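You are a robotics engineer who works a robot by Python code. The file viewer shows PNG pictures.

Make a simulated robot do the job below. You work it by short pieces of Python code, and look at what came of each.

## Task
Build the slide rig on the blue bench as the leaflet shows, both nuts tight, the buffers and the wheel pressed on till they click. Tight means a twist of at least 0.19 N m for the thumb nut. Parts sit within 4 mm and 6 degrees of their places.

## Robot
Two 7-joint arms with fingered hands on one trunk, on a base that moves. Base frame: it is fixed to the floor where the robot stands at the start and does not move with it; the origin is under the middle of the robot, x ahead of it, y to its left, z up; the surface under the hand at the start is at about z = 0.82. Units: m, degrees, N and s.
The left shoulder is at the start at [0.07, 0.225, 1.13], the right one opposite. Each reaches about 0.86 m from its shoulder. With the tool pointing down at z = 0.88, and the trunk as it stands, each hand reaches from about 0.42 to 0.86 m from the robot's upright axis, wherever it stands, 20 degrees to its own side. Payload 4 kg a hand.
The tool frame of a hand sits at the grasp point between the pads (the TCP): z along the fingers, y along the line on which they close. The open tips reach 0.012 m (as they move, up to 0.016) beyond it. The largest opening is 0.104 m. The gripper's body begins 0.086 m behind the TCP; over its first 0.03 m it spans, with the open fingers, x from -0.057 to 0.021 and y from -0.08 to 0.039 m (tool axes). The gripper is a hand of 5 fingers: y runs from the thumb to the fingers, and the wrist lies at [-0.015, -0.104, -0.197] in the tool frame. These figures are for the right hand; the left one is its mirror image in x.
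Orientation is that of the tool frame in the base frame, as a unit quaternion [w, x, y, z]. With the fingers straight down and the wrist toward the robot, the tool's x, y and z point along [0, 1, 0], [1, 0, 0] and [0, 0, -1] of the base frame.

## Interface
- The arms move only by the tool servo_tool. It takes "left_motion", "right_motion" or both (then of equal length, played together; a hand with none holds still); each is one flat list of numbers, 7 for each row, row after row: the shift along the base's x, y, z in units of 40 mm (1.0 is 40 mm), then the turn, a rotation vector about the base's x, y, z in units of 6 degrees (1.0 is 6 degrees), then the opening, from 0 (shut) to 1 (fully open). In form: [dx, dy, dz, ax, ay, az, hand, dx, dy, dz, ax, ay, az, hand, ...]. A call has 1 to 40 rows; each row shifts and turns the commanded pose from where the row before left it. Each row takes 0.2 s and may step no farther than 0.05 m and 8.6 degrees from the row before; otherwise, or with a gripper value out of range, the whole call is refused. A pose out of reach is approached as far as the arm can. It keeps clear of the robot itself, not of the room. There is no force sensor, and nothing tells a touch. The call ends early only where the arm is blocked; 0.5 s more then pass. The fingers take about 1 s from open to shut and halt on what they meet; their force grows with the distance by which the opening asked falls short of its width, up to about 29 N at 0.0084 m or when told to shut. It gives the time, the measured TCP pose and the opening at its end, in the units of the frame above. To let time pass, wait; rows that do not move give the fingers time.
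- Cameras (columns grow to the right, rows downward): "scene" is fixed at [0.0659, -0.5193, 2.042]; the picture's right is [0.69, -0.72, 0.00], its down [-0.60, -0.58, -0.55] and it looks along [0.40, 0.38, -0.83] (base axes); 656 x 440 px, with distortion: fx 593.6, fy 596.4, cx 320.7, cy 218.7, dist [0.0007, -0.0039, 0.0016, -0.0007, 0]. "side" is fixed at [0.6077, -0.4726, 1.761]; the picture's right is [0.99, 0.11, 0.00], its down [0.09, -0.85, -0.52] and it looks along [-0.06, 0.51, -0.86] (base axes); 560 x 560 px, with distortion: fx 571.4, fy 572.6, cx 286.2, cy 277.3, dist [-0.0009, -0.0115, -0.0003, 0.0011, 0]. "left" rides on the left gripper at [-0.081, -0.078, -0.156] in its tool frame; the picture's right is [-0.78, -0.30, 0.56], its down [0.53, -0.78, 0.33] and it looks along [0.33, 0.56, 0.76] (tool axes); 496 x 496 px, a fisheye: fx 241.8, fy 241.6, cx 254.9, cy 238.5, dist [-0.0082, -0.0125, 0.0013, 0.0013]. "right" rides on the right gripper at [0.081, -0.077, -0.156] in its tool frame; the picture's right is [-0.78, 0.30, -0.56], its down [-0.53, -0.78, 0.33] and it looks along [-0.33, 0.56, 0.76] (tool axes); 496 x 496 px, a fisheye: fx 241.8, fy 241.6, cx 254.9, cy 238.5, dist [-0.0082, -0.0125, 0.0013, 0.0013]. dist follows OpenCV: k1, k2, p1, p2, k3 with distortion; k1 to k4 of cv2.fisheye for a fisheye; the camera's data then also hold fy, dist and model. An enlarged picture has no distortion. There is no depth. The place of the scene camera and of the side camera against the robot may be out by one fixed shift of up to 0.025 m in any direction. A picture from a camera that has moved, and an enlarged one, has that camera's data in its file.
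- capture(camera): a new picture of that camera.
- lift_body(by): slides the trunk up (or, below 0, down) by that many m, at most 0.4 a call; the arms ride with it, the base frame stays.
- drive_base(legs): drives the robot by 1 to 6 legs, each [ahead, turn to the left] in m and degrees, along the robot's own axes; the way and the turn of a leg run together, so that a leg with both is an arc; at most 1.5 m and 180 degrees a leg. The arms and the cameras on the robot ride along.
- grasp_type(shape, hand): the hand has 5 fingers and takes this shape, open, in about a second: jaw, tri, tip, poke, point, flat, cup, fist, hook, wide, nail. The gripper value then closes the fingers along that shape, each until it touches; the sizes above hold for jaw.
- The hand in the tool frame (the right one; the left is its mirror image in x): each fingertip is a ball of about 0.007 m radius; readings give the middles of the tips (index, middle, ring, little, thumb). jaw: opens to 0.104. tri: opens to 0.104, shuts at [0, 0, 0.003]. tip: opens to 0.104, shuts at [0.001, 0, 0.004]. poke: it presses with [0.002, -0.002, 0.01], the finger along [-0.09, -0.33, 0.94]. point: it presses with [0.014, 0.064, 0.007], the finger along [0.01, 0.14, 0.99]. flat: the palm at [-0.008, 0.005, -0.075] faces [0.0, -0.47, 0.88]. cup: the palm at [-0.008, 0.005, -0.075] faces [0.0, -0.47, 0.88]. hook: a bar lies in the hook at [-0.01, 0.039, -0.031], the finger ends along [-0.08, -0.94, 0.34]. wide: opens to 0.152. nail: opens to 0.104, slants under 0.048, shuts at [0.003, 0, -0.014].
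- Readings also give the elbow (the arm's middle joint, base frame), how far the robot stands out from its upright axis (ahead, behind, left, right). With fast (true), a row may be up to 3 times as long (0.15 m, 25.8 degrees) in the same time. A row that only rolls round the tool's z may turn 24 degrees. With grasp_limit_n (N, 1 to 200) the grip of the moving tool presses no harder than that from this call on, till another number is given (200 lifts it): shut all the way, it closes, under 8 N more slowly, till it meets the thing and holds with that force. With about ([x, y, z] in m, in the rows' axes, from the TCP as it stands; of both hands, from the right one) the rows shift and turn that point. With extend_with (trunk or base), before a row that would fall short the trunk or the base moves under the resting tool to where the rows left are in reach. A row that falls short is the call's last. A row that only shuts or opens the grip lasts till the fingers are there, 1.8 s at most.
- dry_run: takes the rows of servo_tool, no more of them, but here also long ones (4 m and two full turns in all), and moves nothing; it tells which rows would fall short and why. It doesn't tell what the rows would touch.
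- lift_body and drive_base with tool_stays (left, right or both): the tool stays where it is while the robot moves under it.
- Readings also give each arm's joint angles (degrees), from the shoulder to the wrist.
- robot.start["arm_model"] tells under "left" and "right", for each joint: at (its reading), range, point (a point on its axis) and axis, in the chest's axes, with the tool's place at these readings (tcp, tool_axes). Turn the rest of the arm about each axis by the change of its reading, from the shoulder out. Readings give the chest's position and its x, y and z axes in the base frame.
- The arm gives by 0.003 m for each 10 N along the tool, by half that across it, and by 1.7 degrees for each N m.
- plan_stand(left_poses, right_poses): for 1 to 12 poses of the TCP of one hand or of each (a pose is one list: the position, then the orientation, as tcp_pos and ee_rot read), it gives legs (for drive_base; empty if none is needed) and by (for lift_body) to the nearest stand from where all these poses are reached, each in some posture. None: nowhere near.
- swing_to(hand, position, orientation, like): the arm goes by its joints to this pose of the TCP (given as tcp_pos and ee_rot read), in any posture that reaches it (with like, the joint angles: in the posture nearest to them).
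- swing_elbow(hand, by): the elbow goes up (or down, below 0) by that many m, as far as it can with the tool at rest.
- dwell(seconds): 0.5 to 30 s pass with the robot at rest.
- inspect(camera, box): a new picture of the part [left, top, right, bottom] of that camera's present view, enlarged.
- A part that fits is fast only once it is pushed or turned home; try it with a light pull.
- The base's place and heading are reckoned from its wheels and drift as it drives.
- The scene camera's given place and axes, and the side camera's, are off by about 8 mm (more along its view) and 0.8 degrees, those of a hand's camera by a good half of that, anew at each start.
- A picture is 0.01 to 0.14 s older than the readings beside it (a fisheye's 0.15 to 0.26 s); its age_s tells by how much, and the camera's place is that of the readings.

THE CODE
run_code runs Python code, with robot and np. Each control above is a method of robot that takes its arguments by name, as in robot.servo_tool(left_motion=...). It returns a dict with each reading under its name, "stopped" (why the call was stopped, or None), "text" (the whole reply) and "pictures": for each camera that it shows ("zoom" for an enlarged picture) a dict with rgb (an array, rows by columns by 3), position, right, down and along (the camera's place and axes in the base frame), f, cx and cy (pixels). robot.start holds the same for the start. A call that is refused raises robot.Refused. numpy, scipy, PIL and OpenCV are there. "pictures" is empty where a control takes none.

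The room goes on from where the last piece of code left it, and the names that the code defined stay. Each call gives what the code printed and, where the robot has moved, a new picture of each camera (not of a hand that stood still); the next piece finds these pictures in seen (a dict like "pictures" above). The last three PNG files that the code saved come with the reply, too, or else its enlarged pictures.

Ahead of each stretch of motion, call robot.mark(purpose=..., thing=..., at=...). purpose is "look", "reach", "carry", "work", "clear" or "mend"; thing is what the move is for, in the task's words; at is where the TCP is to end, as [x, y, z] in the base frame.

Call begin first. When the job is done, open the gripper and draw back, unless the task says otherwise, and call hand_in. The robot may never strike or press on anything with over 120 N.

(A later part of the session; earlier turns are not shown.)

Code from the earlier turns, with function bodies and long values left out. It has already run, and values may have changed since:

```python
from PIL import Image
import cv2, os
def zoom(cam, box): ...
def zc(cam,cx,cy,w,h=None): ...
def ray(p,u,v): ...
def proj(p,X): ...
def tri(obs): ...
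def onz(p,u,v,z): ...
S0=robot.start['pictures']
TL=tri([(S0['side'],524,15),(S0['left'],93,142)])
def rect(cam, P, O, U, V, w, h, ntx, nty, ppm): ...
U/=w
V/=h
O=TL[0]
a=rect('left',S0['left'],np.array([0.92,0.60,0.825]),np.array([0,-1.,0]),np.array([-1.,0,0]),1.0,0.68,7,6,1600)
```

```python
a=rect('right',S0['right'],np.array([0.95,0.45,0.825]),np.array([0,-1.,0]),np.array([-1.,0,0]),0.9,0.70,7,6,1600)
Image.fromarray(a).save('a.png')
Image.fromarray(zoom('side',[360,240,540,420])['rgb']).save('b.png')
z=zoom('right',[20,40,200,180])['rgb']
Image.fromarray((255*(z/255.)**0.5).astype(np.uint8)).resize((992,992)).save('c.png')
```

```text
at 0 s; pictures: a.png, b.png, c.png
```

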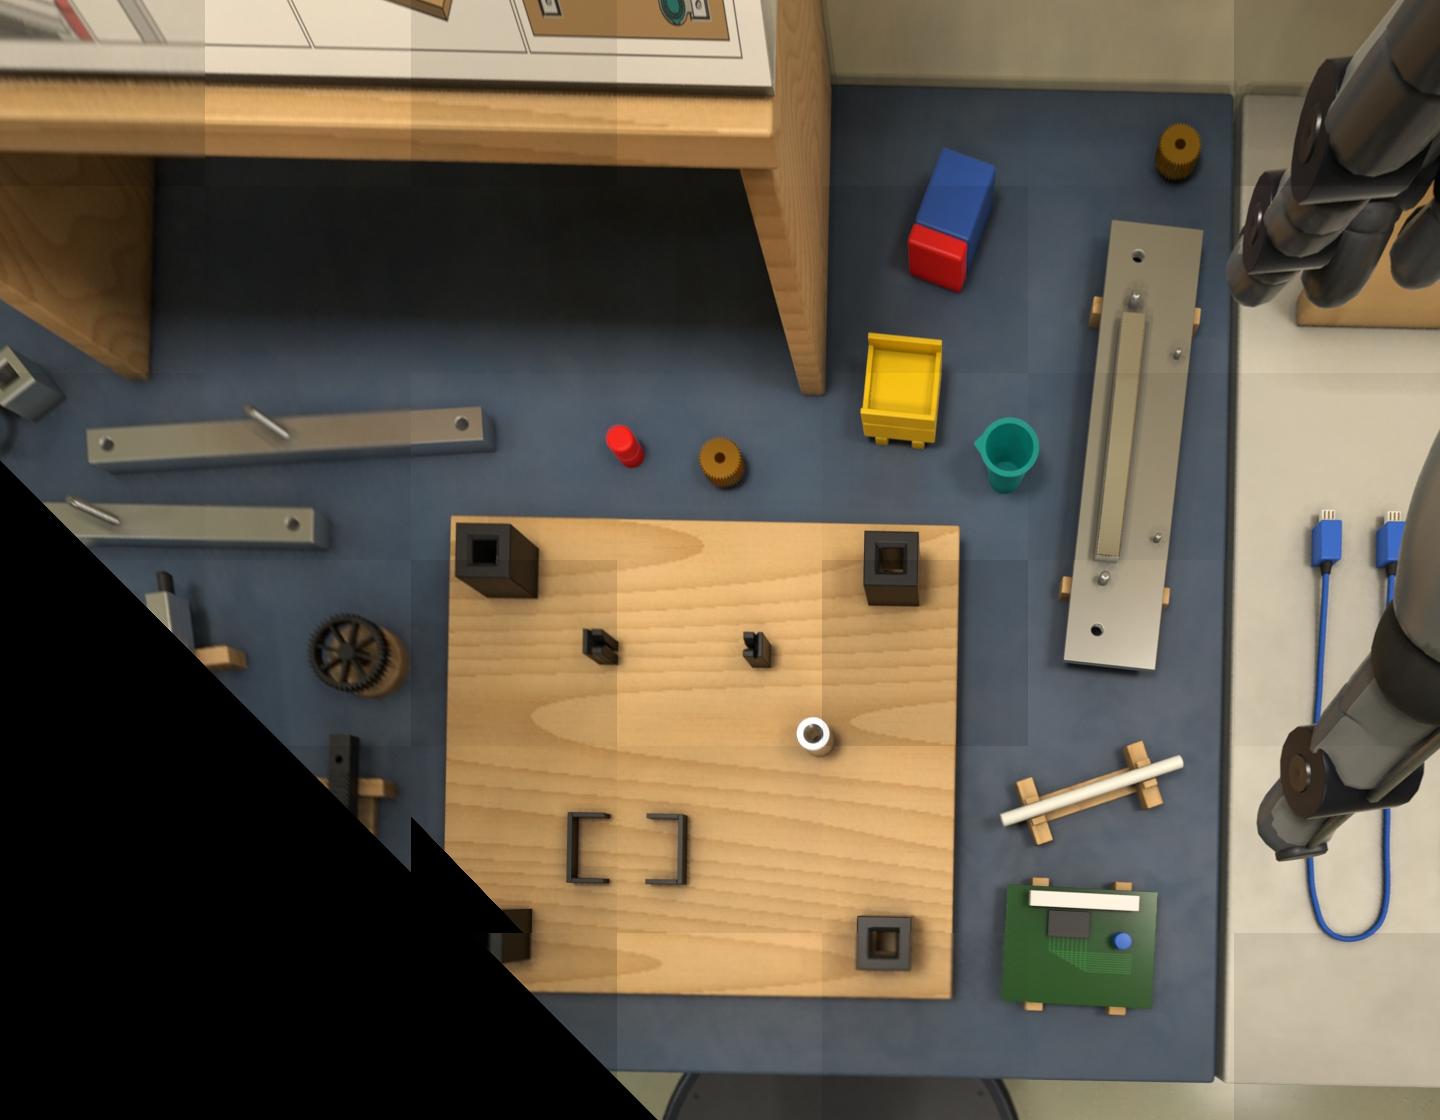

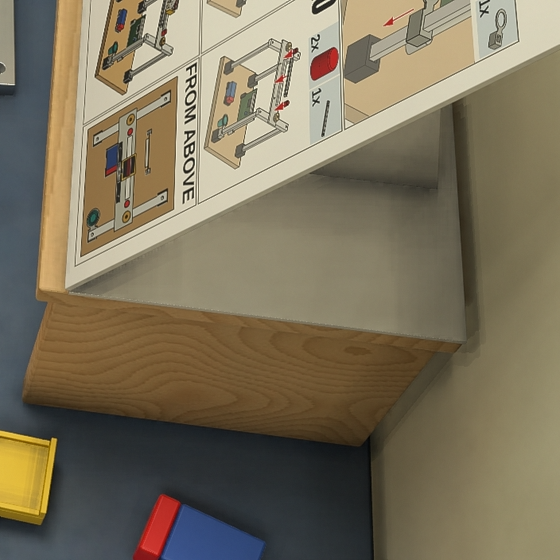

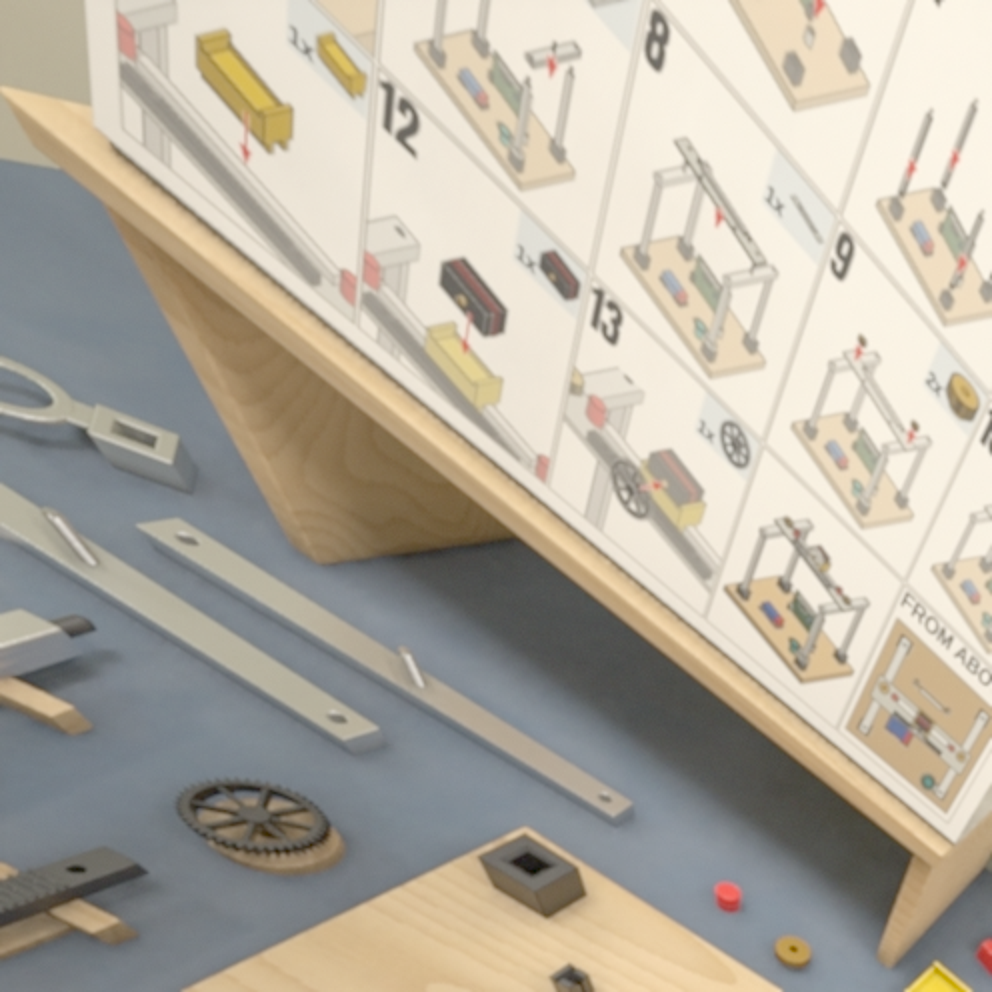

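```python
import time, copy
from scipy.spatial.transform import Rotation as Rot
from scipy.optimize import least_squares
t=time.time(); zoom('side',[0,0,100,100]); print(time.time()-t)
COR={c:np.zeros(6) for c in ['side','scene','left','right']}
def camR(p): 
    M=np.array([p['right'],p['down'],p['along']],float).T
    u,s,vt=np.linalg.svd(M); return u@vt
def cor(p,cam,c=None):
    c=COR[cam] if c is None else c
    R=camR(p); q=dict(p); q['position']=np.array(p['position'])+R@c[:3]; R2=R@Rot.from_rotvec(c[3:]).as_matrix()
    q['right'],q['down'],q['along']=R2.T; return q
rc={'side':(0.90,0.42,2000),'scene':(0.92,0.60,1600),'left':(0.92,0.60,1600),'right':(0.95,0.45,1600)}
man={
'bFL':dict(side=(553,551),scene=(694,448),left=(727,469),right=(451,516)),
'bFR':dict(side=(1157,567),left=(1219,483),right=(959,526)),
'bNL':dict(side=(539,1112),scene=(687,902),left=(714,928)),
'bNR':dict(scene=(1175,914),right=(951,998),side=(1143,1128)),
'nutA':dict(side=(875,477),scene=(952,391),left=(983,413),right=(719,458)),
'nutB':dict(side=(1432,105),scene=(1400,88),left=(1432,112),right=(1180,144)),
'b1R':dict(side=(566,433),scene=(701,357),left=(732,377),right=(462,424)),
'b1L':dict(side=(141,455),scene=(356,375),left=(386,394),right=(107,444)),
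'b2R':dict(side=(363,552),scene=(537,454),left=(567,474),right=(293,524)),
'wheel':dict(side=(427,712),scene=(593,578),left=(625,600),right=(346,651)),
'plF':dict(side=(1377,243),scene=(1357,198),left=(1392,221),right=(1138,256)),
'plN':dict(side=(1323,690),scene=(1317,561),left=(1349,585),right=(1097,630)),
'rodS':dict(side=(970,829),left=(1096,689),right=(813,735)),
'buf2':dict(side=(354,1139),scene=(538,929),left=(561,949)),
'buf1':dict(side=(755,456),scene=(857,375),left=(888,394),right=(620,438)),
'cap':dict(side=(1347,1063),scene=(1340,860),right=(1123,941)),
'sFL':dict(side=(591,621),scene=(730,484),left=(786,511),right=(484,551)),
'sFR':dict(side=(1057,633),left=(1178,522),right=(891,558)),
'sNL':dict(side=(579,1061),scene=(726,838),left=(775,883)),
'sNR':dict(scene=(1099,847),right=(884,943)),
}
VIEWS=[];OBS=[];LM={}
def addview(cam,p):
    VIEWS.append(dict(cam=cam,pos=np.array(p['position'],float),R=camR(p))); return len(VIEWS)-1
V0={c:addview(c,S0[c]) for c in COR}
for n,d in man.items():
    ob=[]
    for c,(u,v) in d.items():
        X=np.array([rc[c][0]-v/rc[c][2],rc[c][1]-u/rc[c][2],0.825]);W=VIEWS[V0[c]]
        dd=W['R'].T@(X-W['pos']);OBS.append((V0[c],n,dd/np.linalg.norm(dd),0.0007))
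        ob.append((S0[c],*proj(S0[c],X)))
    LM[n]=dict(X=tri(ob)[0])
from scipy.sparse import lil_matrix
CAMS=['side','scene','left','right']
VSIG=(0.0004,np.radians(0.05))
def BA(verbose=True,extra=None):
    names=[n for n in LM if sum(o[1]==n for o in OBS)>=2];ni={n:i for i,n in enumerate(names)}
    ob=[o for o in OBS if o[1] in ni]
    vi=np.array([o[0] for o in ob]);li=np.array([ni[o[1]] for o in ob]);D=np.array([o[2] for o in ob]);sg=np.array([o[3] for o in ob])
    nv=len(VIEWS);ci=np.array([CAMS.index(v['cam']) for v in VIEWS]);VP=np.array([v['pos'] for v in VIEWS]);VR=np.array([v['R'] for v in VIEWS])
    E1=np.cross(D,[0,1.,0]);E1/=np.linalg.norm(E1,axis=1)[:,None];E2=np.cross(D,E1)
    cs=np.array([[.017]*3+[.014]*3]*2+[[.004]*3+[.008]*3]*2)
    vs=np.array([([VSIG[0]]*3+[VSIG[1]]*3) if v['cam'] in('left','right') else [1e-6]*6 for v in VIEWS])
    vs=vs*np.array([v.get('loose',1) for v in VIEWS])[:,None]
    x0=np.concatenate([(np.array([COR[c] for c in CAMS])/cs).ravel(),(np.array([v.get('d',np.zeros(6)) for v in VIEWS])/vs).ravel(),np.array([LM[n]['X'] for n in names]).ravel()*1000])
    def un(x): return x[:24].reshape(4,6)*cs,x[24:24+6*nv].reshape(nv,6)*vs,x[24+6*nv:].reshape(-1,3)/1000
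    def res(x):
        C,Dv,X=un(x);c=C[ci]+Dv
        P=VP+np.einsum('nij,nj->ni',VR,c[:,:3]);R=VR@Rot.from_rotvec(c[:,3:]).as_matrix()
        q=np.einsum('nji,nj->ni',R[vi],X[li]-P[vi])
        return np.stack([(q*E1).sum(1)/sg,(q*E2).sum(1)/sg],1)
    x=x0.copy();N=len(x);npz=24+6*nv;no=len(ob);rows=np.arange(no)
    for it in range(8):
        r=res(x);w=1/np.sqrt(1+(r**2).sum(1)/4)
        J=np.zeros((no,2,N))
        for k in range(6):
            y=x.copy();y[k:24:6]+=1e-3;J[rows,:,ci[vi]*6+k]=(res(y)-r)/1e-3
            y=x.copy();y[24+k:npz:6]+=1e-2;J[rows,:,24+vi*6+k]=(res(y)-r)/1e-2
        for k in range(3):
            y=x.copy();y[npz+k::3]+=1e-3;J[rows,:,npz+li*3+k]=(res(y)-r)/1e-3
        J=(J*w[:,None,None]).reshape(-1,N);rr=(r*w[:,None]).ravel()
        H=J.T@J;g=J.T@rr;pr=np.r_[np.ones(npz),np.zeros(N-npz)];H+=np.diag(pr+1e-6);g+=pr*x
        x-=np.linalg.solve(H,g)
    C,Dv,X=un(x);r=res(x);cov=np.linalg.inv(H);sd=np.sqrt(np.diag(cov))
    for i,c in enumerate(CAMS): COR[c]=C[i]
    for i,v in enumerate(VIEWS): v['d']=Dv[i]
    for n in names: LM[n]['X']=X[ni[n]]
    e=np.linalg.norm(r,axis=1)*sg*1000
    if verbose:
        print('obs',no,'median err mm',np.median(e).round(2),'>1mm:',(e>1).sum())
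        for i,c in enumerate(CAMS): print(c,(C[i,:3]*1000).round(1),np.degrees(C[i,3:]).round(2),'sd',(sd[i*6:i*6+3]*cs[i,:3]*1000).round(1))
    return ob,e
ob,e=BA()
for n in LM: print(n,LM[n]['X'])
for h in ['left','right']:
    q=robot.start[h+'_ee_rot'];R=Rot.from_quat([*q[1:],q[0]]).as_matrix();print(R.T@(S0[h]['position']-robot.start[h+'_tcp_pos']),robot.start[h+'_tcp_pos'],q)
```

```text
1.4398572444915771
obs 70 median err mm 0.18 >1mm: 1
side [ -6.9 -13.7   1.8] [ 0.04  0.03 -0.25] sd [5.7 5.3 8.4]
scene [-3.1 -3.8  4.1] [-0.63  0.    0.25] sd [ 6.4  6.8 12.2]
left [-3.   1.  -5.4] [-0.1   0.01 -0.17] sd [3.2 3.  3. ]
right [-0.6  0.5  6.8] [-0.15  0.08  0.27] sd [2.9 3.1 2.9]
bFL [0.6163 0.144  0.8496]
bFR [ 0.6095 -0.1516  0.8481]
bNL [0.3413 0.1508 0.8483]
bNR [ 0.3339 -0.1454  0.847 ]
nutA [ 0.6534 -0.0104  0.8432]
nutB [ 0.8386 -0.2843  0.8417]
b1R [0.6746 0.1422 0.8429]
b1L [0.6632 0.3515 0.8438]
b2R [0.6156 0.2422 0.8432]
wheel [0.5373 0.2044 0.8511]
plF [ 0.7699 -0.2581  0.8445]
plN [ 0.5493 -0.2325  0.8448]
rodS [ 0.4834 -0.0698  0.8699]
buf2 [0.3265 0.2447 0.8434]
buf1 [0.6635 0.0473 0.8453]
cap [ 0.3665 -0.246   0.8479]
sFL [0.5824 0.1072 0.8773]
sFR [ 0.5776 -0.1137  0.8761]
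sNL [0.3733 0.1126 0.8759]
sNR [ 0.3679 -0.1086  0.8741]
[-0.0799 -0.0778 -0.158 ] [0.5319, 0.1626, 1.1261] [0.0, 0.707, 0.708, 0.0]
[ 0.0819 -0.0769 -0.1565] [0.468, -0.2205, 1.1094] [0.0, 0.707, 0.707, 0.001]
at 0 s; pictures: 337_zoom.png
```

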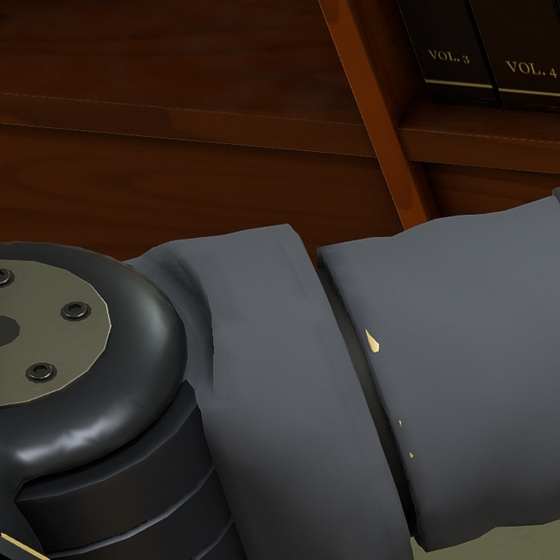

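```python
NOW={c:S0[c] for c in CAMS}
def refresh(cams=CAMS):
    for c in cams: NOW[c]=robot.capture(camera=c)['pictures'][c]
def zoomto(cam,Xs):
    P=cor(NOW[cam],cam);Xs=np.asarray(Xs).reshape(-1,3)
    q=proj(P,Xs);Hh,Ww=P['rgb'].shape[:2]
    lo=np.clip(q.min(0)-1,0,[Ww-8,Hh-8]);hi=np.clip(q.max(0)+1,lo+7,[Ww,Hh])
    return zoom(cam,[lo[0],lo[1],hi[0],hi[1]])
TILES=[]
def vcam(cam,X,half,N,up=None):
    P=cor(NOW[cam],cam);X=np.array(X,float);a=X-P['position'];d=np.linalg.norm(a);a/=d
    if up is None: up=np.array([0.3,0,1.]) if abs(a[2])<0.75 else np.array([1.,0,0])
    r=np.cross(a,up);r/=np.linalg.norm(r);dn=np.cross(a,r)
    g=(np.arange(N)-(N-1)/2)/(N/2)*half;uu,vv=np.meshgrid(g,g);G=X+uu[...,None]*r+vv[...,None]*dn
    z=zoomto(cam,G[::N//4-1,::N//4-1]);m=proj(cor(z,cam),G).astype(np.float32)
    img=cv2.remap(z['rgb'],m[...,0],m[...,1],cv2.INTER_CUBIC)
    return dict(cam=cam,position=P['position'],right=r,down=dn,along=a,f=d*N/2/half,cx=(N-1)/2,cy=(N-1)/2,rgb=img,raw=z,c0=COR[cam].copy())
def look(items,N=500,cols=3,gam=0.75,name='a.png',lines=None,up=None):
    # items: list of (cam,X,half)
    global TILES,TN,TC
    TILES=[vcam(c,X,h,N,up) for c,X,h in items];TN=N;TC=min(cols,len(items));show(gam,name,lines)
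def show(gam=0.75,name='a.png',lines=None):
    N=TN;rows=(len(TILES)+TC-1)//TC;M=np.zeros((rows*N,TC*N,3),np.uint8)
    for i,t in enumerate(TILES):
        im=(255*(t['rgb']/255.)**gam).astype(np.uint8).copy()
        if lines is not None:
            for L in lines:
                q=proj(t,np.array(L,float).reshape(-1,3))
                if np.abs(q).max()>1e5: continue
                if len(q)==1: cv2.circle(im,tuple(np.round(q[0]*16).astype(int)),32,(255,0,255),-1,cv2.LINE_AA,4)
                else: cv2.polylines(im,[np.round(q*16).astype(np.int32)],False,(255,0,255),1,cv2.LINE_AA,4)
        cv2.putText(im,t['cam'],(4,14),0,0.5,(255,255,0),1);im[-1]=255;im[:,-1]=255
        M[i//TC*N:(i//TC+1)*N,i%TC*N:(i%TC+1)*N]=im
    Image.fromarray(M).save(name)
def tl(x,y): 
    return (TILES[int(y//TN)*TC+int(x//TN)],x%TN,y%TN)
def pt(*xy,name=''):
    X,e=tri([tl(*p) for p in xy]);print(name,X.round(4),'err',np.round(np.array(e)*1000,1));return X
def ptz(xy,z,name=''):
    X=onz(*tl(*xy),z);print(name,X.round(4));return X
look([(c,[0.80,-0.15,0.845],0.045) for c in ['side','scene','right']]+[(c,[0.365,-0.225,0.84],0.06) for c in ['side','scene','right']])
```

```text
at 0 s; pictures: a.png
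```

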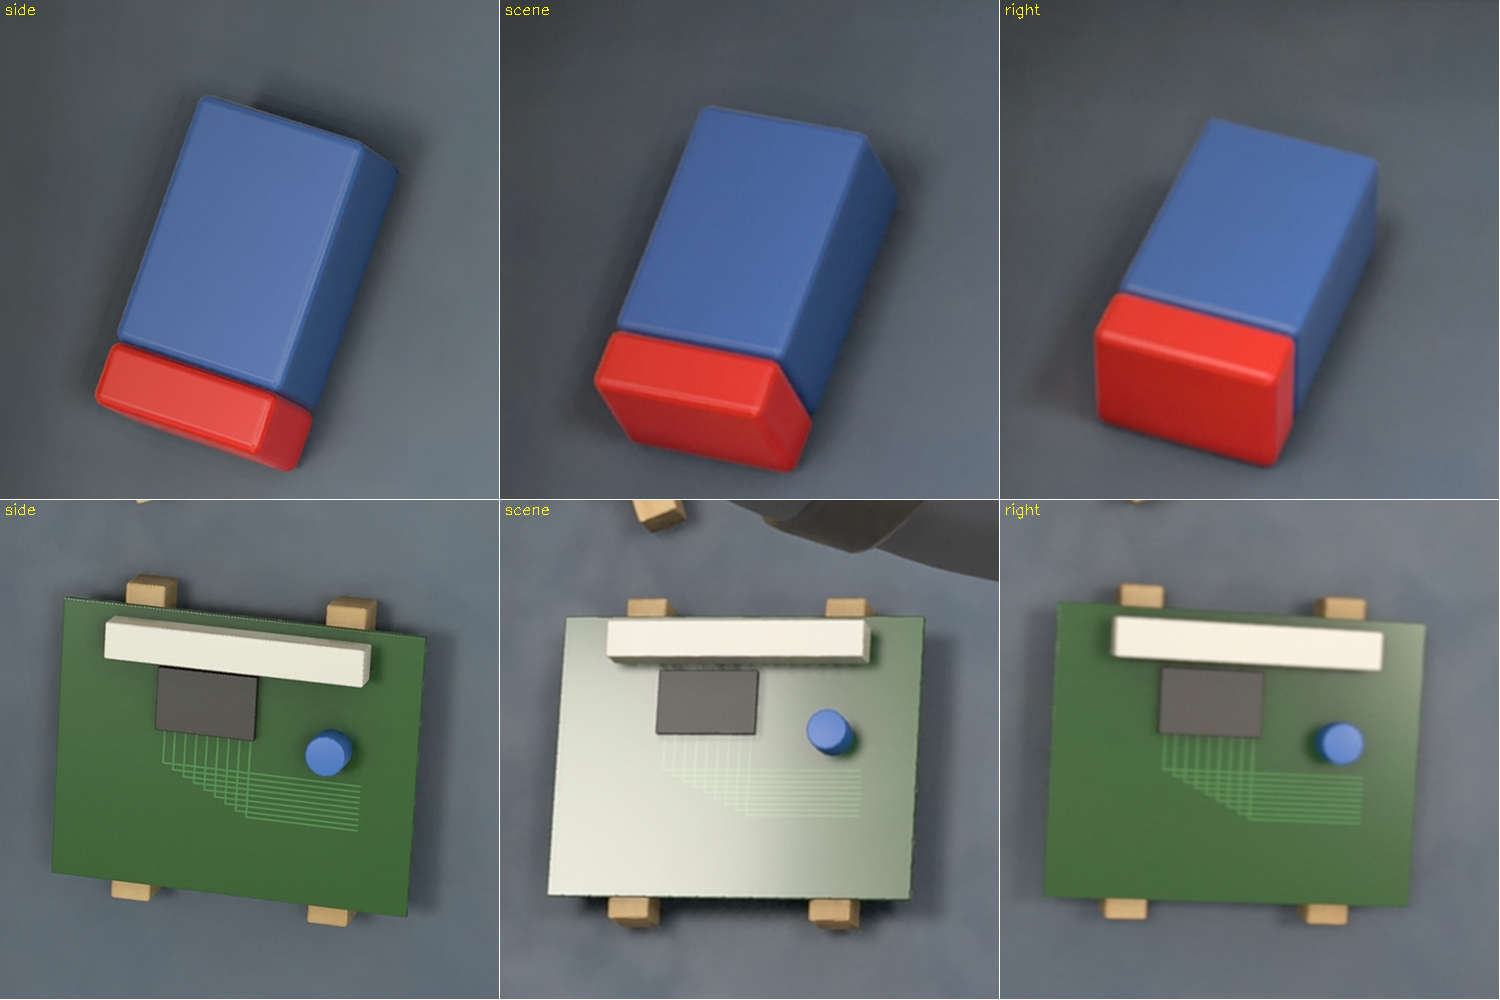

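```python
a=pt((203,94),(706,104),(1211,117),name='bat top far-left')
b=pt((364,143),(866,133),(1379,159),name='bat top far-right')
c=pt((94,400),(593,380),(1094,331),name='bat top near-left')
d=pt((257,455),(760,419),(1276,383),name='bat top near-right')
pt((293,473),(793,474),(1275,468),name='bat bot near-right')
pt((400,171),(898,193),(1377,237),name='bat bot far-right')
print(np.linalg.norm(a-b),np.linalg.norm(a-c),(a+b+c+d)/4,np.degrees(np.arctan2(*(a+b-c-d)[[1,0]])))
a=pt((64,598),(566,617),(1058,602),name='pcb FL');b=pt((426,637),(925,617),(1425,625),name='FR');c=pt((51,872),(548,894),(1044,896),name='NL');d=pt((407,916),(910,899),(1408,906),name='NR')
print(np.linalg.norm(a-b),np.linalg.norm(a-c),(a+b+c+d)/4,np.degrees(np.arctan2(*(a+b-c-d)[[1,0]])))
pt((106,623),(609,620),(1115,617),name='conn FL');pt((105,657),(607,656),(1113,655),name='conn NL');pt((362,686),(863,656),(1381,669),name='conn NR');pt((364,651),(865,620),(1383,633),name='conn FR')
pt((155,730),(656,733),(1160,733),name='chip NL');pt((254,740),(755,734),(1261,738),name='chip NR');pt((325,755),(827,730),(1343,743),name='cap')
look([(c,[0.46,-0.23,0.84],0.07) for c in ['side','right']]+[('left',[0.533,0,0.86],0.065),('side',[0.533,0,0.86],0.065),('right',[0.533,0,0.86],0.065),('left',[0.43,0.03,0.85],0.05)])
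```

```text
bat top far-left [ 0.8279 -0.1435  0.8515] err [0.2 0.3 0.1]
bat top far-right [ 0.8165 -0.1738  0.8515] err [0.1 0.  0.1]
bat top near-left [ 0.7729 -0.123   0.8529] err [0.3 0.3 0.3]
bat top near-right [ 0.7611 -0.1538  0.8519] err [0.1 0.4 0.2]
bat bot near-right [ 0.7612 -0.1536  0.8301] err [0.3 0.1 0.3]
bat bot far-right [ 0.8154 -0.1742  0.8319] err [0.2 0.3 0.3]
0.03238068348409567 0.058629556586717646 [ 0.7946 -0.1485  0.8519] -20.10390705548046
pcb FL [ 0.4002 -0.1794  0.8416] err [0.1 0.2 0.2]
FR [ 0.395  -0.2683  0.8409] err [0.2 0.1 0.2]
NL [ 0.3315 -0.1755  0.8419] err [0.1 0.2 0.2]
NR [ 0.3263 -0.2643  0.841 ] err [0.3 0.1 0.2]
0.08906807168565434 0.0687831648886937 [ 0.3632 -0.2219  0.8413] -3.2800216161646323
conn FL [ 0.3965 -0.192   0.8491] err [0.4 0.4 0.4]
conn NL [ 0.3879 -0.1915  0.8483] err [0.2 0.3 0.3]
conn NR [ 0.3843 -0.2549  0.8492] err [0.3 0.2 0.2]
conn FR [ 0.3929 -0.2554  0.8495] err [0.2 0.2 0.1]
chip NL [ 0.3694 -0.2027  0.844 ] err [0.1 0.1 0. ]
chip NR [ 0.368  -0.2271  0.8431] err [0.2 0.1 0.2]
cap [ 0.3668 -0.2458  0.8484] err [0.3 0.2 0.1]
at 0 s; pictures: a.png
```

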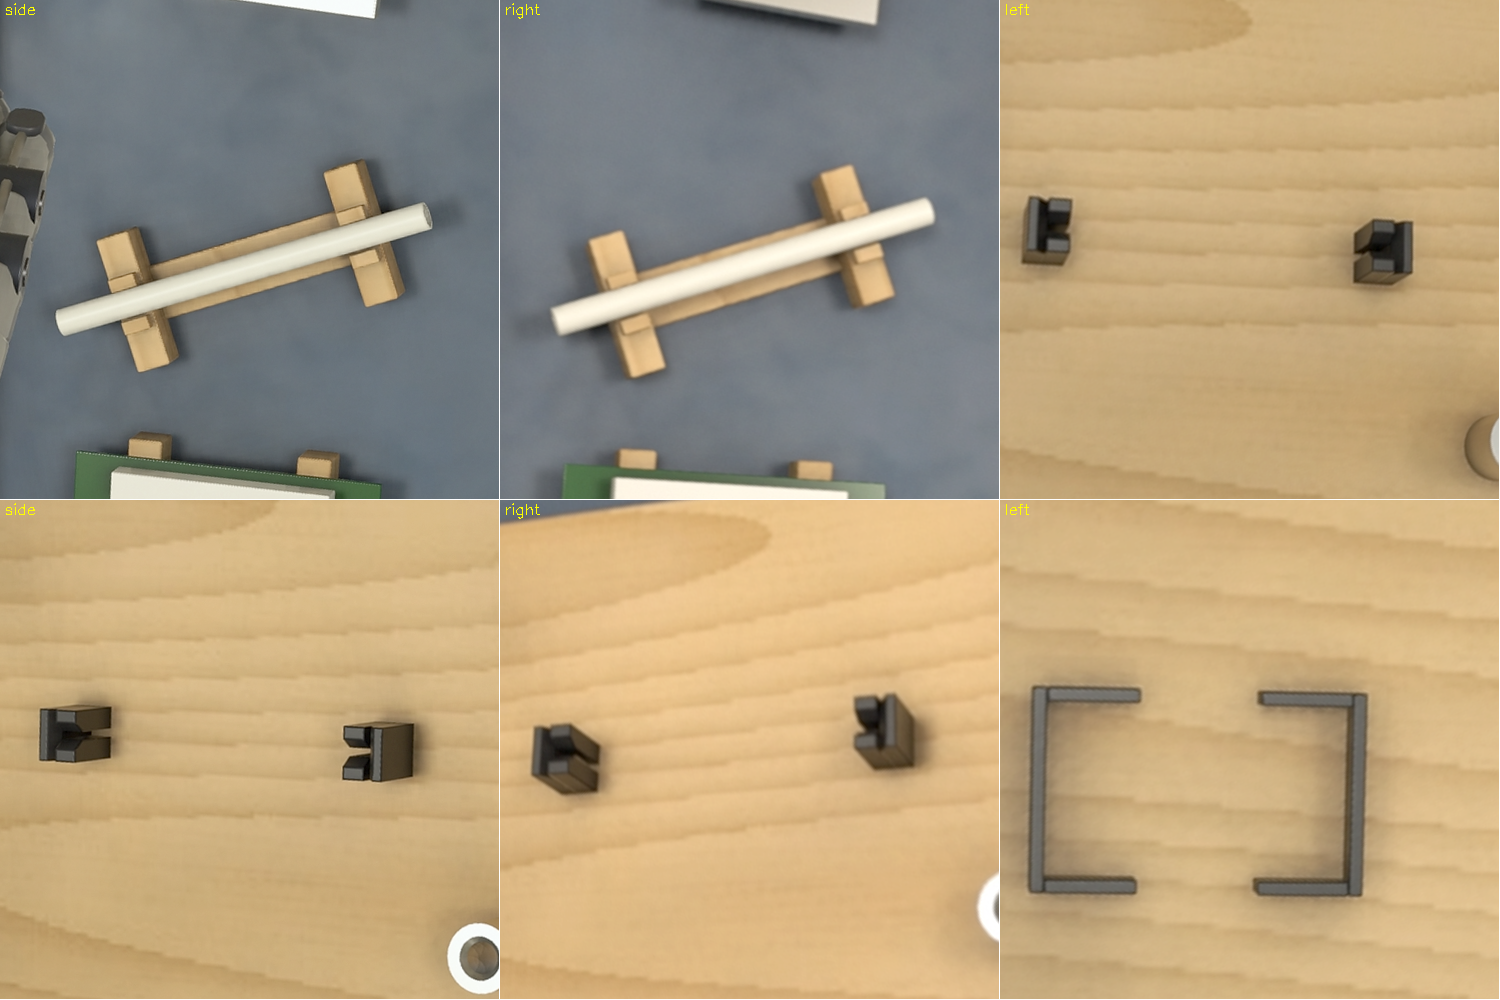

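```python
a=pt((59,323),(556,321),name='rod L');b=pt((427,216),(931,210),name='rod R');print(np.linalg.norm(a-b),(a+b)/2)
pt((1028,197),(40,709),(534,728),name='slotL far outer');pt((1027,252),(39,761),(532,775),name='slotL near outer')
pt((1413,222),(383,728),(896,693),name='slotR far outer');pt((1412,274),(382,782),(898,744),name='slotR near outer')
pt((1412,280),(413,777),(914,764),name='slotR near outer foot')
look([(c,[0.425,0.045,0.85],0.045) for c in ['side','scene','left']]+[(c,[0.373,0.113,0.865],0.03) for c in ['side','scene','left']])
```

```text
rod L [ 0.438  -0.1759  0.8462] err [0.1 0.1]
rod R [ 0.472  -0.2816  0.8459] err [0.1 0.1]
0.11097911625230653 [ 0.455  -0.2288  0.846 ]
slotL far outer [0.5426 0.058  0.8686] err [0.1 0.2 0.2]
slotL near outer [0.5289 0.0579 0.8693] err [0.3 0.1 0.4]
slotR far outer [ 0.5404 -0.0419  0.8684] err [0.1 0.3 0.4]
slotR near outer [ 0.5268 -0.0416  0.8681] err [0.4 0.4 0.6]
slotR near outer foot [ 0.5266 -0.0441  0.856 ] err [0.9 0.9 1.6]
at 0 s; pictures: a.png
```

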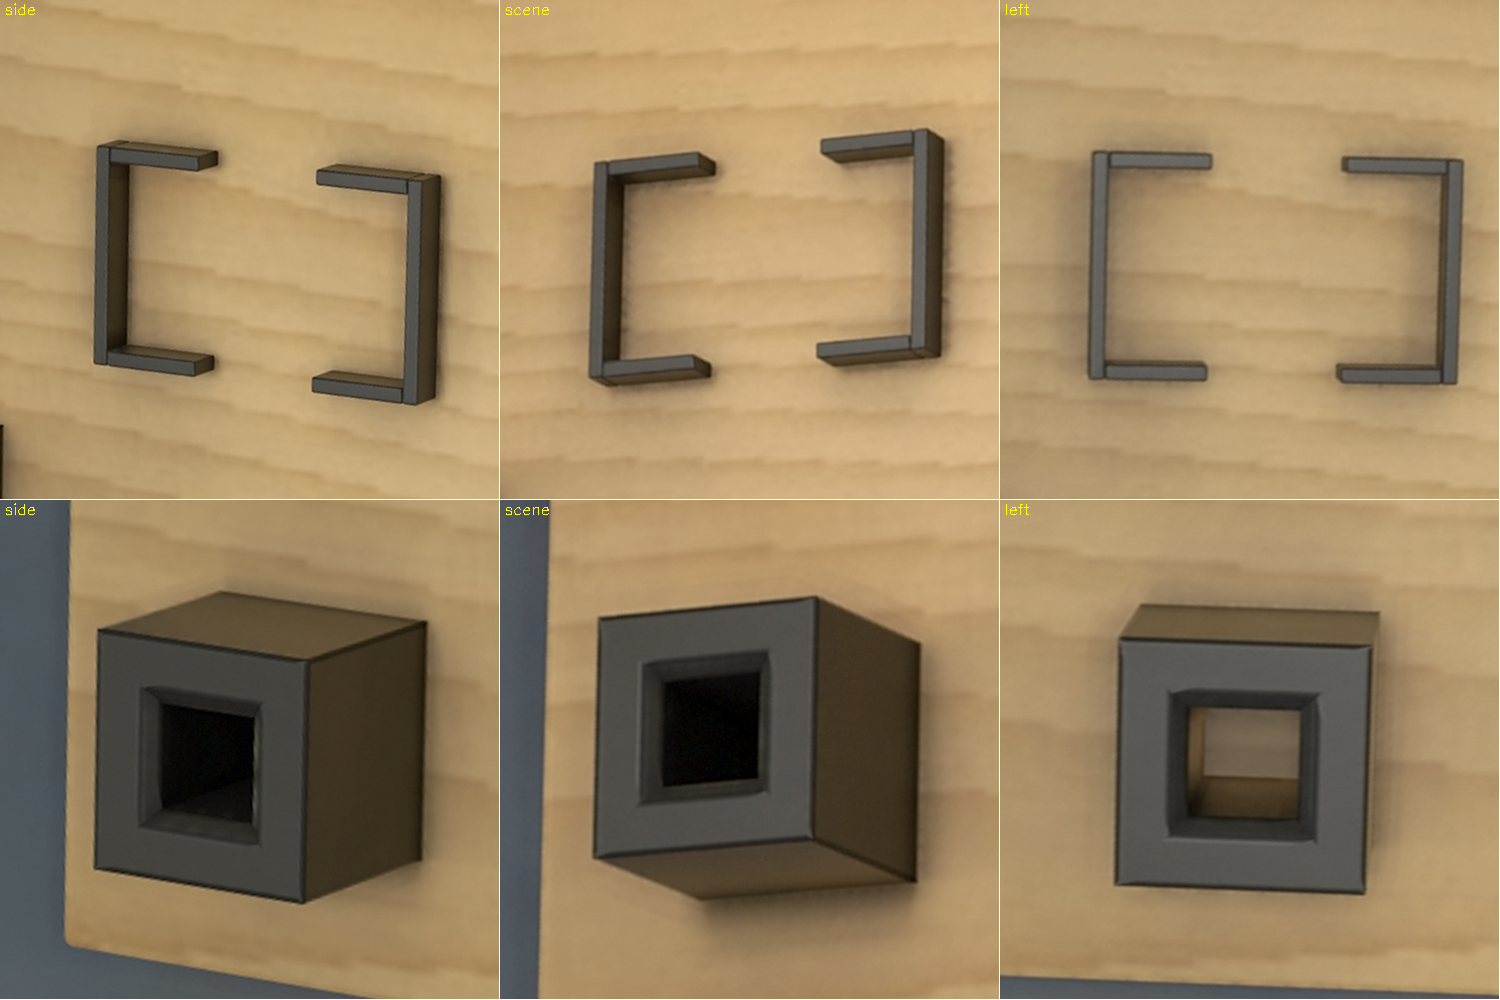

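```python
T1=TILES
look([(c,[0.555,0.36,0.845],0.085) for c in ['side','scene','left']]+[(c,[0.395,0.345,0.845],0.085) for c in ['side','scene','left']],name='b.png')
```

```text
at 0 s; pictures: b.png
```

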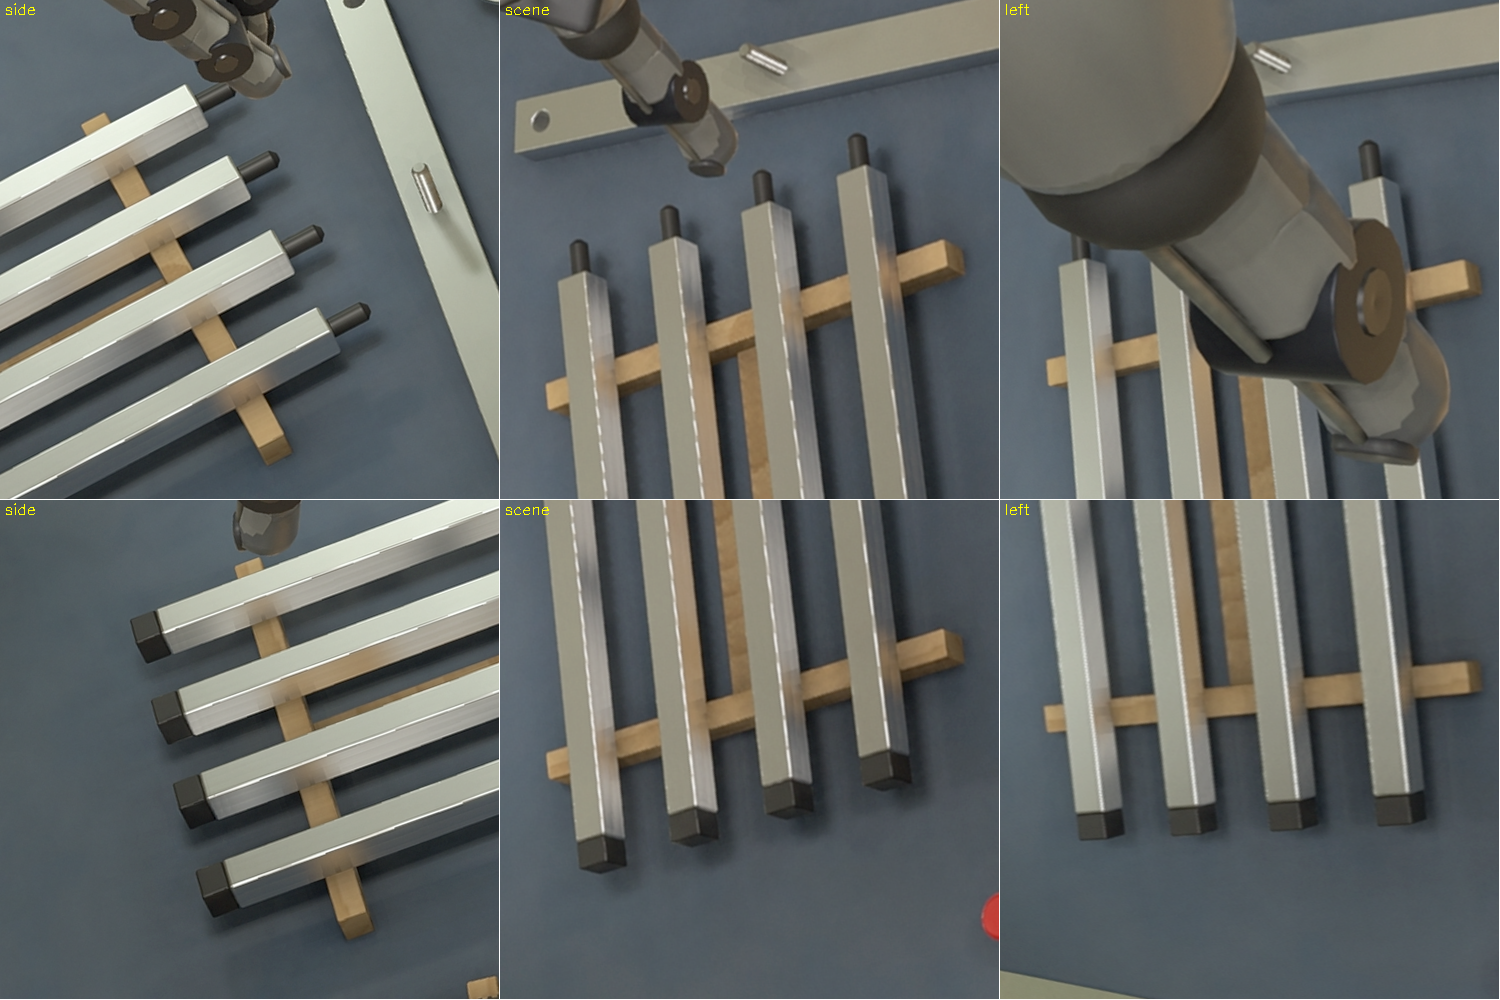

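```python
pt((369,308),(857,134),(1368,141),name='p1 tip');pt((322,231),(762,171),name='p2 tip');pt((278,157),(668,206),name='p3 tip')
pt((319,308),(836,170),(1349,185),name='p1 top L shoulder');pt((331,333),(869,163),(1384,178),name='p1 top R shoulder');pt((340,350),(886,177),(1398,183),name='p1 bot R shoulder')
pt((187,86),(559,277),(1060,265),name='p4 top L shoulder')
pt((196,872),(860,771),(1377,825),name='p1 foot top L');pt((205,897),(893,765),(1410,823),name='p1 foot top R');pt((214,917),(911,781),(1425,820),name='p1 foot bot R')
pt((131,618),(579,856),(1079,839),name='p4 foot top L')
TILES=T1
a=pt((97,146),(595,162),(1092,152),name='br FL');b=pt((423,181),(927,129),(1463,160),name='br FR');c=pt((94,363),(589,376),(1089,378),name='br NL');d=pt((419,404),(924,349),(1458,384),name='br NR')
print((a+b+c+d)/4,np.linalg.norm(a-b),np.linalg.norm(a-c))
a=pt((97,629),(599,617),(1119,637));b=pt((307,660),(818,597),(1372,646));c=pt((94,868),(593,857),(1115,885));d=pt((303,903),(813,839),(1365,894));print((a+b+c+d)/4,np.linalg.norm(a-b),np.linalg.norm(a-c))
pt((427,622),(921,643),(1380,612),name='foot');pt((140,686),(642,662),(1170,690),name='chamfer FL');pt((162,704),(665,681),(1188,707),name='hole FL');pt((254,716),(760,672),(1301,711),name='hole FR')
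```

```text
p1 tip [0.5853 0.3121 0.8494] err [0.1 0.1 0.2]
p2 tip [0.5803 0.3516 0.8492] err [0. 0.]
p3 tip [0.5757 0.3913 0.8491] err [0.4 0.4]
p1 top L shoulder [0.5702 0.315  0.8567] err [0.7 1.  0.8]
p1 top R shoulder [0.5709 0.3029 0.8559] err [0.1 0.4 0.5]
p1 bot R shoulder [0.5712 0.3051 0.8428] err [0.5 0.7 0.7]
p4 top L shoulder [0.5551 0.4319 0.8575] err [0.6 0.8 0.4]
p1 foot top L [0.3764 0.2876 0.8613] err [2.  1.2 1.3]
p1 foot top R [0.3777 0.2775 0.8587] err [1.1 0.9 1.5]
p1 foot bot R [0.376  0.2805 0.8429] err [0.5 0.3 0.6]
p4 foot top L [0.3619 0.4041 0.862 ] err [1.  0.6 0.5]
br FL [0.4428 0.0731 0.8563] err [0.2 0.3 0.3]
br FR [0.4412 0.0072 0.856 ] err [0.2 0.2 0.1]
br NL [0.4029 0.0739 0.8566] err [0.2 0.3 0.2]
br NR [0.4011 0.0079 0.8558] err [0.3 0.3 0.1]
[0.422  0.0405 0.8561] 0.06599193472694662 0.03997495942419957
 [0.3883 0.1273 0.8767] err [0.2 0.2 0.2]
 [0.3875 0.0979 0.8762] err [0.1 0.2 0.1]
 [0.3589 0.1279 0.8767] err [0.2 0.2 0.2]
 [0.3581 0.0985 0.8763] err [0.1 0.2 0.2]
[0.3732 0.1129 0.8765] 0.02939602848184564 0.02943822775653975
foot [0.3876 0.0979 0.8493] err [0.1 0.1 0.1]
chamfer FL [0.3821 0.1213 0.8766] err [0.3 0.2 0.2]
hole FL [0.3798 0.1193 0.8748] err [0.3 0.3 0.2]
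hole FR [0.3796 0.1062 0.875 ] err [0.1 0.1 0.1]
at 0 s; pictures: none, as the robot has not moved
```

```python
AM=robot.start['arm_model'];CH0=np.array(robot.start['chest position'])
def rodr(a,t):
    K=np.array([[0,-a[2],a[1]],[a[2],0,-a[0]],[-a[1],a[0],0]]);return np.eye(3)+np.sin(t)*K+(1-np.cos(t))*K@K
AMn={h:dict(at=np.array(AM[h]['at']),rng=np.array(AM[h]['range']),P=np.array(AM[h]['point']),A=np.array(AM[h]['axis'])/np.linalg.norm(AM[h]['axis'],axis=1)[:,None],tcp=np.array(AM[h]['tcp']),R=np.array(AM[h]['tool_axes']).T) for h in AM}
def fk(h,q,ch=CH0):
    m=AMn[h];R=np.eye(3);t=np.zeros(3);Ps=[];As=[]
    for i in range(7):
        Ps.append(R@m['P'][i]+t+ch);As.append(R@m['A'][i])
        Ri=rodr(m['A'][i],np.radians(q[i]-m['at'][i]));t=t+R@(m['P'][i]-Ri@m['P'][i]);R=R@Ri
    return R@m['tcp']+t+ch,R@m['R'],np.array(Ps),np.array(As)
def ik(h,p,R,q0,ch=CH0,it=60,cen=0.15):
    m=AMn[h];q=np.array(q0,float);lo,hi=m['rng'].T;mid=(lo+hi)/2;hw=(hi-lo)/2
    for k in range(it):
        x,Rr,Ps,As=fk(h,q,ch);e=np.r_[p-x,0.25*Rot.from_matrix(R@Rr.T).as_rotvec()]
        J=np.vstack([np.cross(As,x-Ps).T,0.25*As.T]);u=(q-mid)/hw
        W=np.diag(1/(1+20*np.abs(u)**20));Ji=W@J.T@np.linalg.inv(J@W@J.T+1e-4*np.eye(6))
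        dq=Ji@e+(np.eye(7)-Ji@J)@(-cen*u**5*(k<it-8))
        q=np.clip(q+np.degrees(dq*min(1,0.35/(np.abs(dq).max()+1e-9))),lo,hi)
    x,Rr,Ps,As=fk(h,q,ch);err=np.linalg.norm(p-x)+0.25*Rot.from_matrix(R@Rr.T).magnitude()
    return q,err,np.minimum(q-lo,hi-q).min(),Ps
R0=np.array([[0,1,0],[1,0,0],[0,0,-1.]]).T
def Rz(d): return rodr([0,0,1],np.radians(d))
def Ry(d): return rodr([0,1,0],np.radians(d))
def Rx(d): return rodr([1,0,0],np.radians(d))
def ori(yaw,roll=0,pitch=0): return Rz(yaw)@R0@Ry(roll)@Rx(pitch)   # roll: about closing axis; pitch: about tool x
def q2R(q): return Rot.from_quat([*q[1:],q[0]]).as_matrix()
def R2q(R): q=Rot.from_matrix(R).as_quat();return [float(q[3]),*map(float,q[:3])]
QN={'left':AMn['left']['at'],'right':AMn['right']['at']}
for h in QN: print(fk(h,QN[h])[0])
for h in ['right']:
  for p in [(0.42,0.04,0.86),(0.365,-0.22,0.85),(0.455,-0.23,0.85),(0.58,-0.11,1.05),(0.47,-0.11,1.05),(0.79,-0.15,0.84)]:
    s=''
    for yaw in range(-120,211,30):
        best=-99
        for dz in [-0.1,0,0.15]:
            q,err,mg,Ps=ik(h,np.array(p),ori(yaw),QN[h]+np.array([0,0,0,0,0,0,0]),CH0+[0,0,dz])
            if err<0.002: best=max(best,mg)
        s+=f'{yaw}:{best:.0f} '
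    print(h,p,s)
look([('side',[0.42,-0.2,1.22],0.2),('scene',[0.42,-0.2,1.22],0.2),('side',[0.48,0.16,1.22],0.2),('scene',[0.48,0.16,1.22],0.2)],N=600,cols=2)
```

```text
[0.5325 0.164  1.1272]
[ 0.4694 -0.2195  1.1092]
right (0.42, 0.04, 0.86) -120:-99 -90:4 -60:12 -30:22 0:24 30:34 60:38 90:46 120:40 150:31 180:-99 210:-99 
right (0.365, -0.22, 0.85) -120:-99 -90:2 -60:9 -30:14 0:13 30:17 60:24 90:34 120:37 150:29 180:-99 210:-99 
right (0.455, -0.23, 0.85) -120:0 -90:11 -60:17 -30:27 0:26 30:31 60:41 90:46 120:32 150:25 180:-99 210:-99 
right (0.58, -0.11, 1.05) -120:9 -90:16 -60:20 -30:25 0:32 30:41 60:43 90:35 120:23 150:12 180:-99 210:-99 
right (0.47, -0.11, 1.05) -120:5 -90:17 -60:20 -30:23 0:26 30:31 60:33 90:38 120:30 150:21 180:-99 210:-99 
right (0.79, -0.15, 0.84) -120:-99 -90:-99 -60:-99 -30:25 0:33 30:20 60:-99 90:-99 120:-99 150:-99 180:-99 210:-99
at 0 s; pictures: a.png
```

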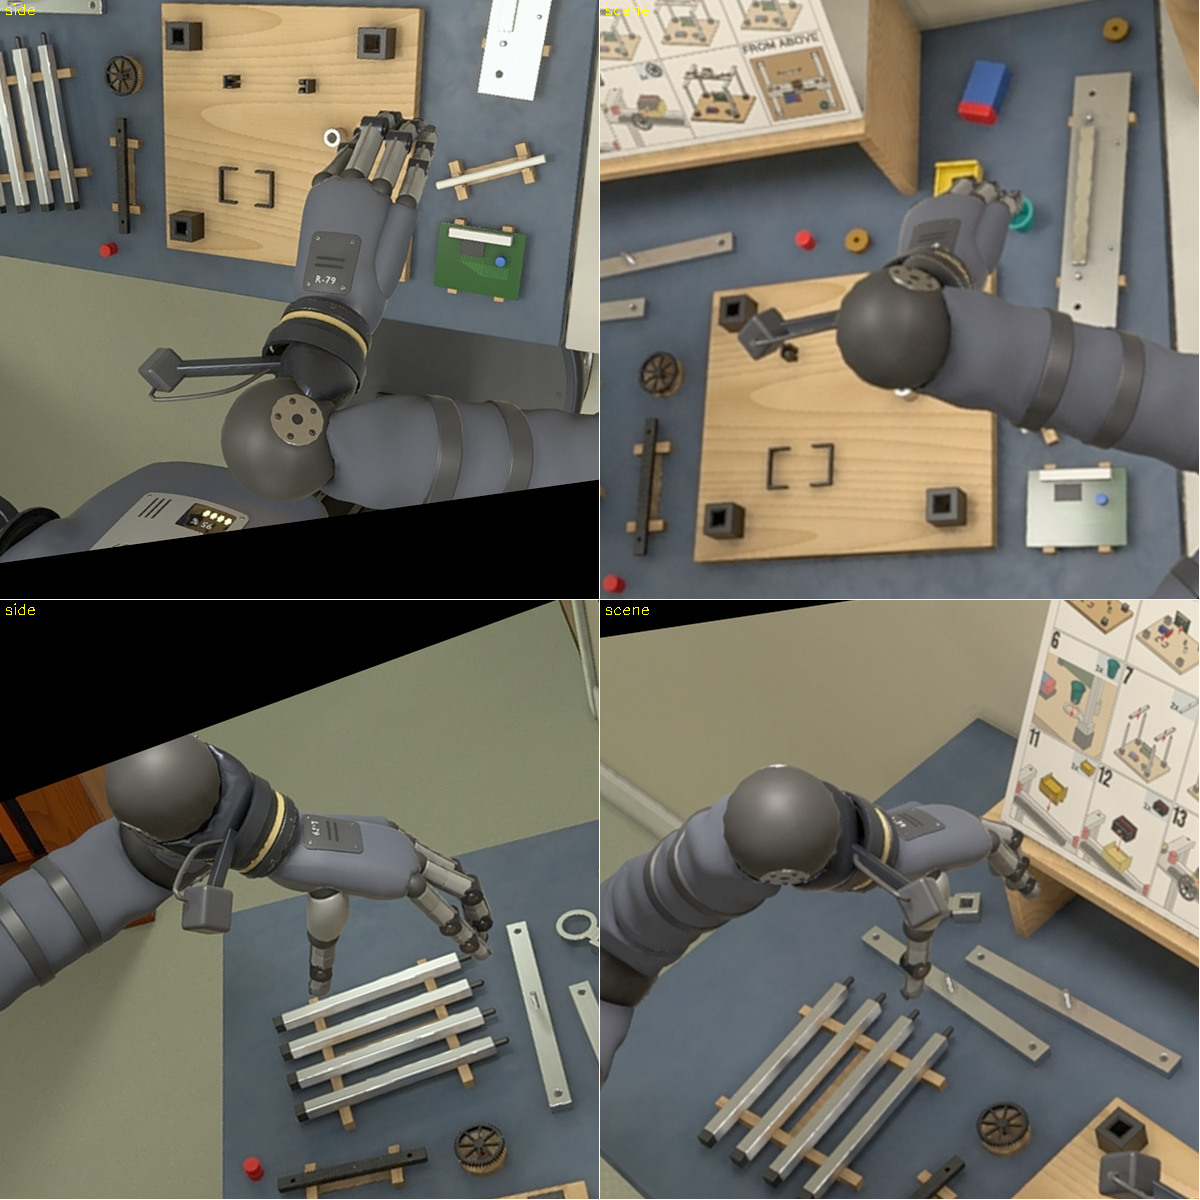

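```python
look([(c,[0.72,-0.08,0.92],0.13) for c in ['side','scene','right']]+[('side',[0.82,-0.36,0.95],0.2),('scene',[0.82,-0.36,0.95],0.2),('side',[0.72,0.38,0.93],0.13)],N=500,cols=3)
```

```text
at 0 s; pictures: a.png
```

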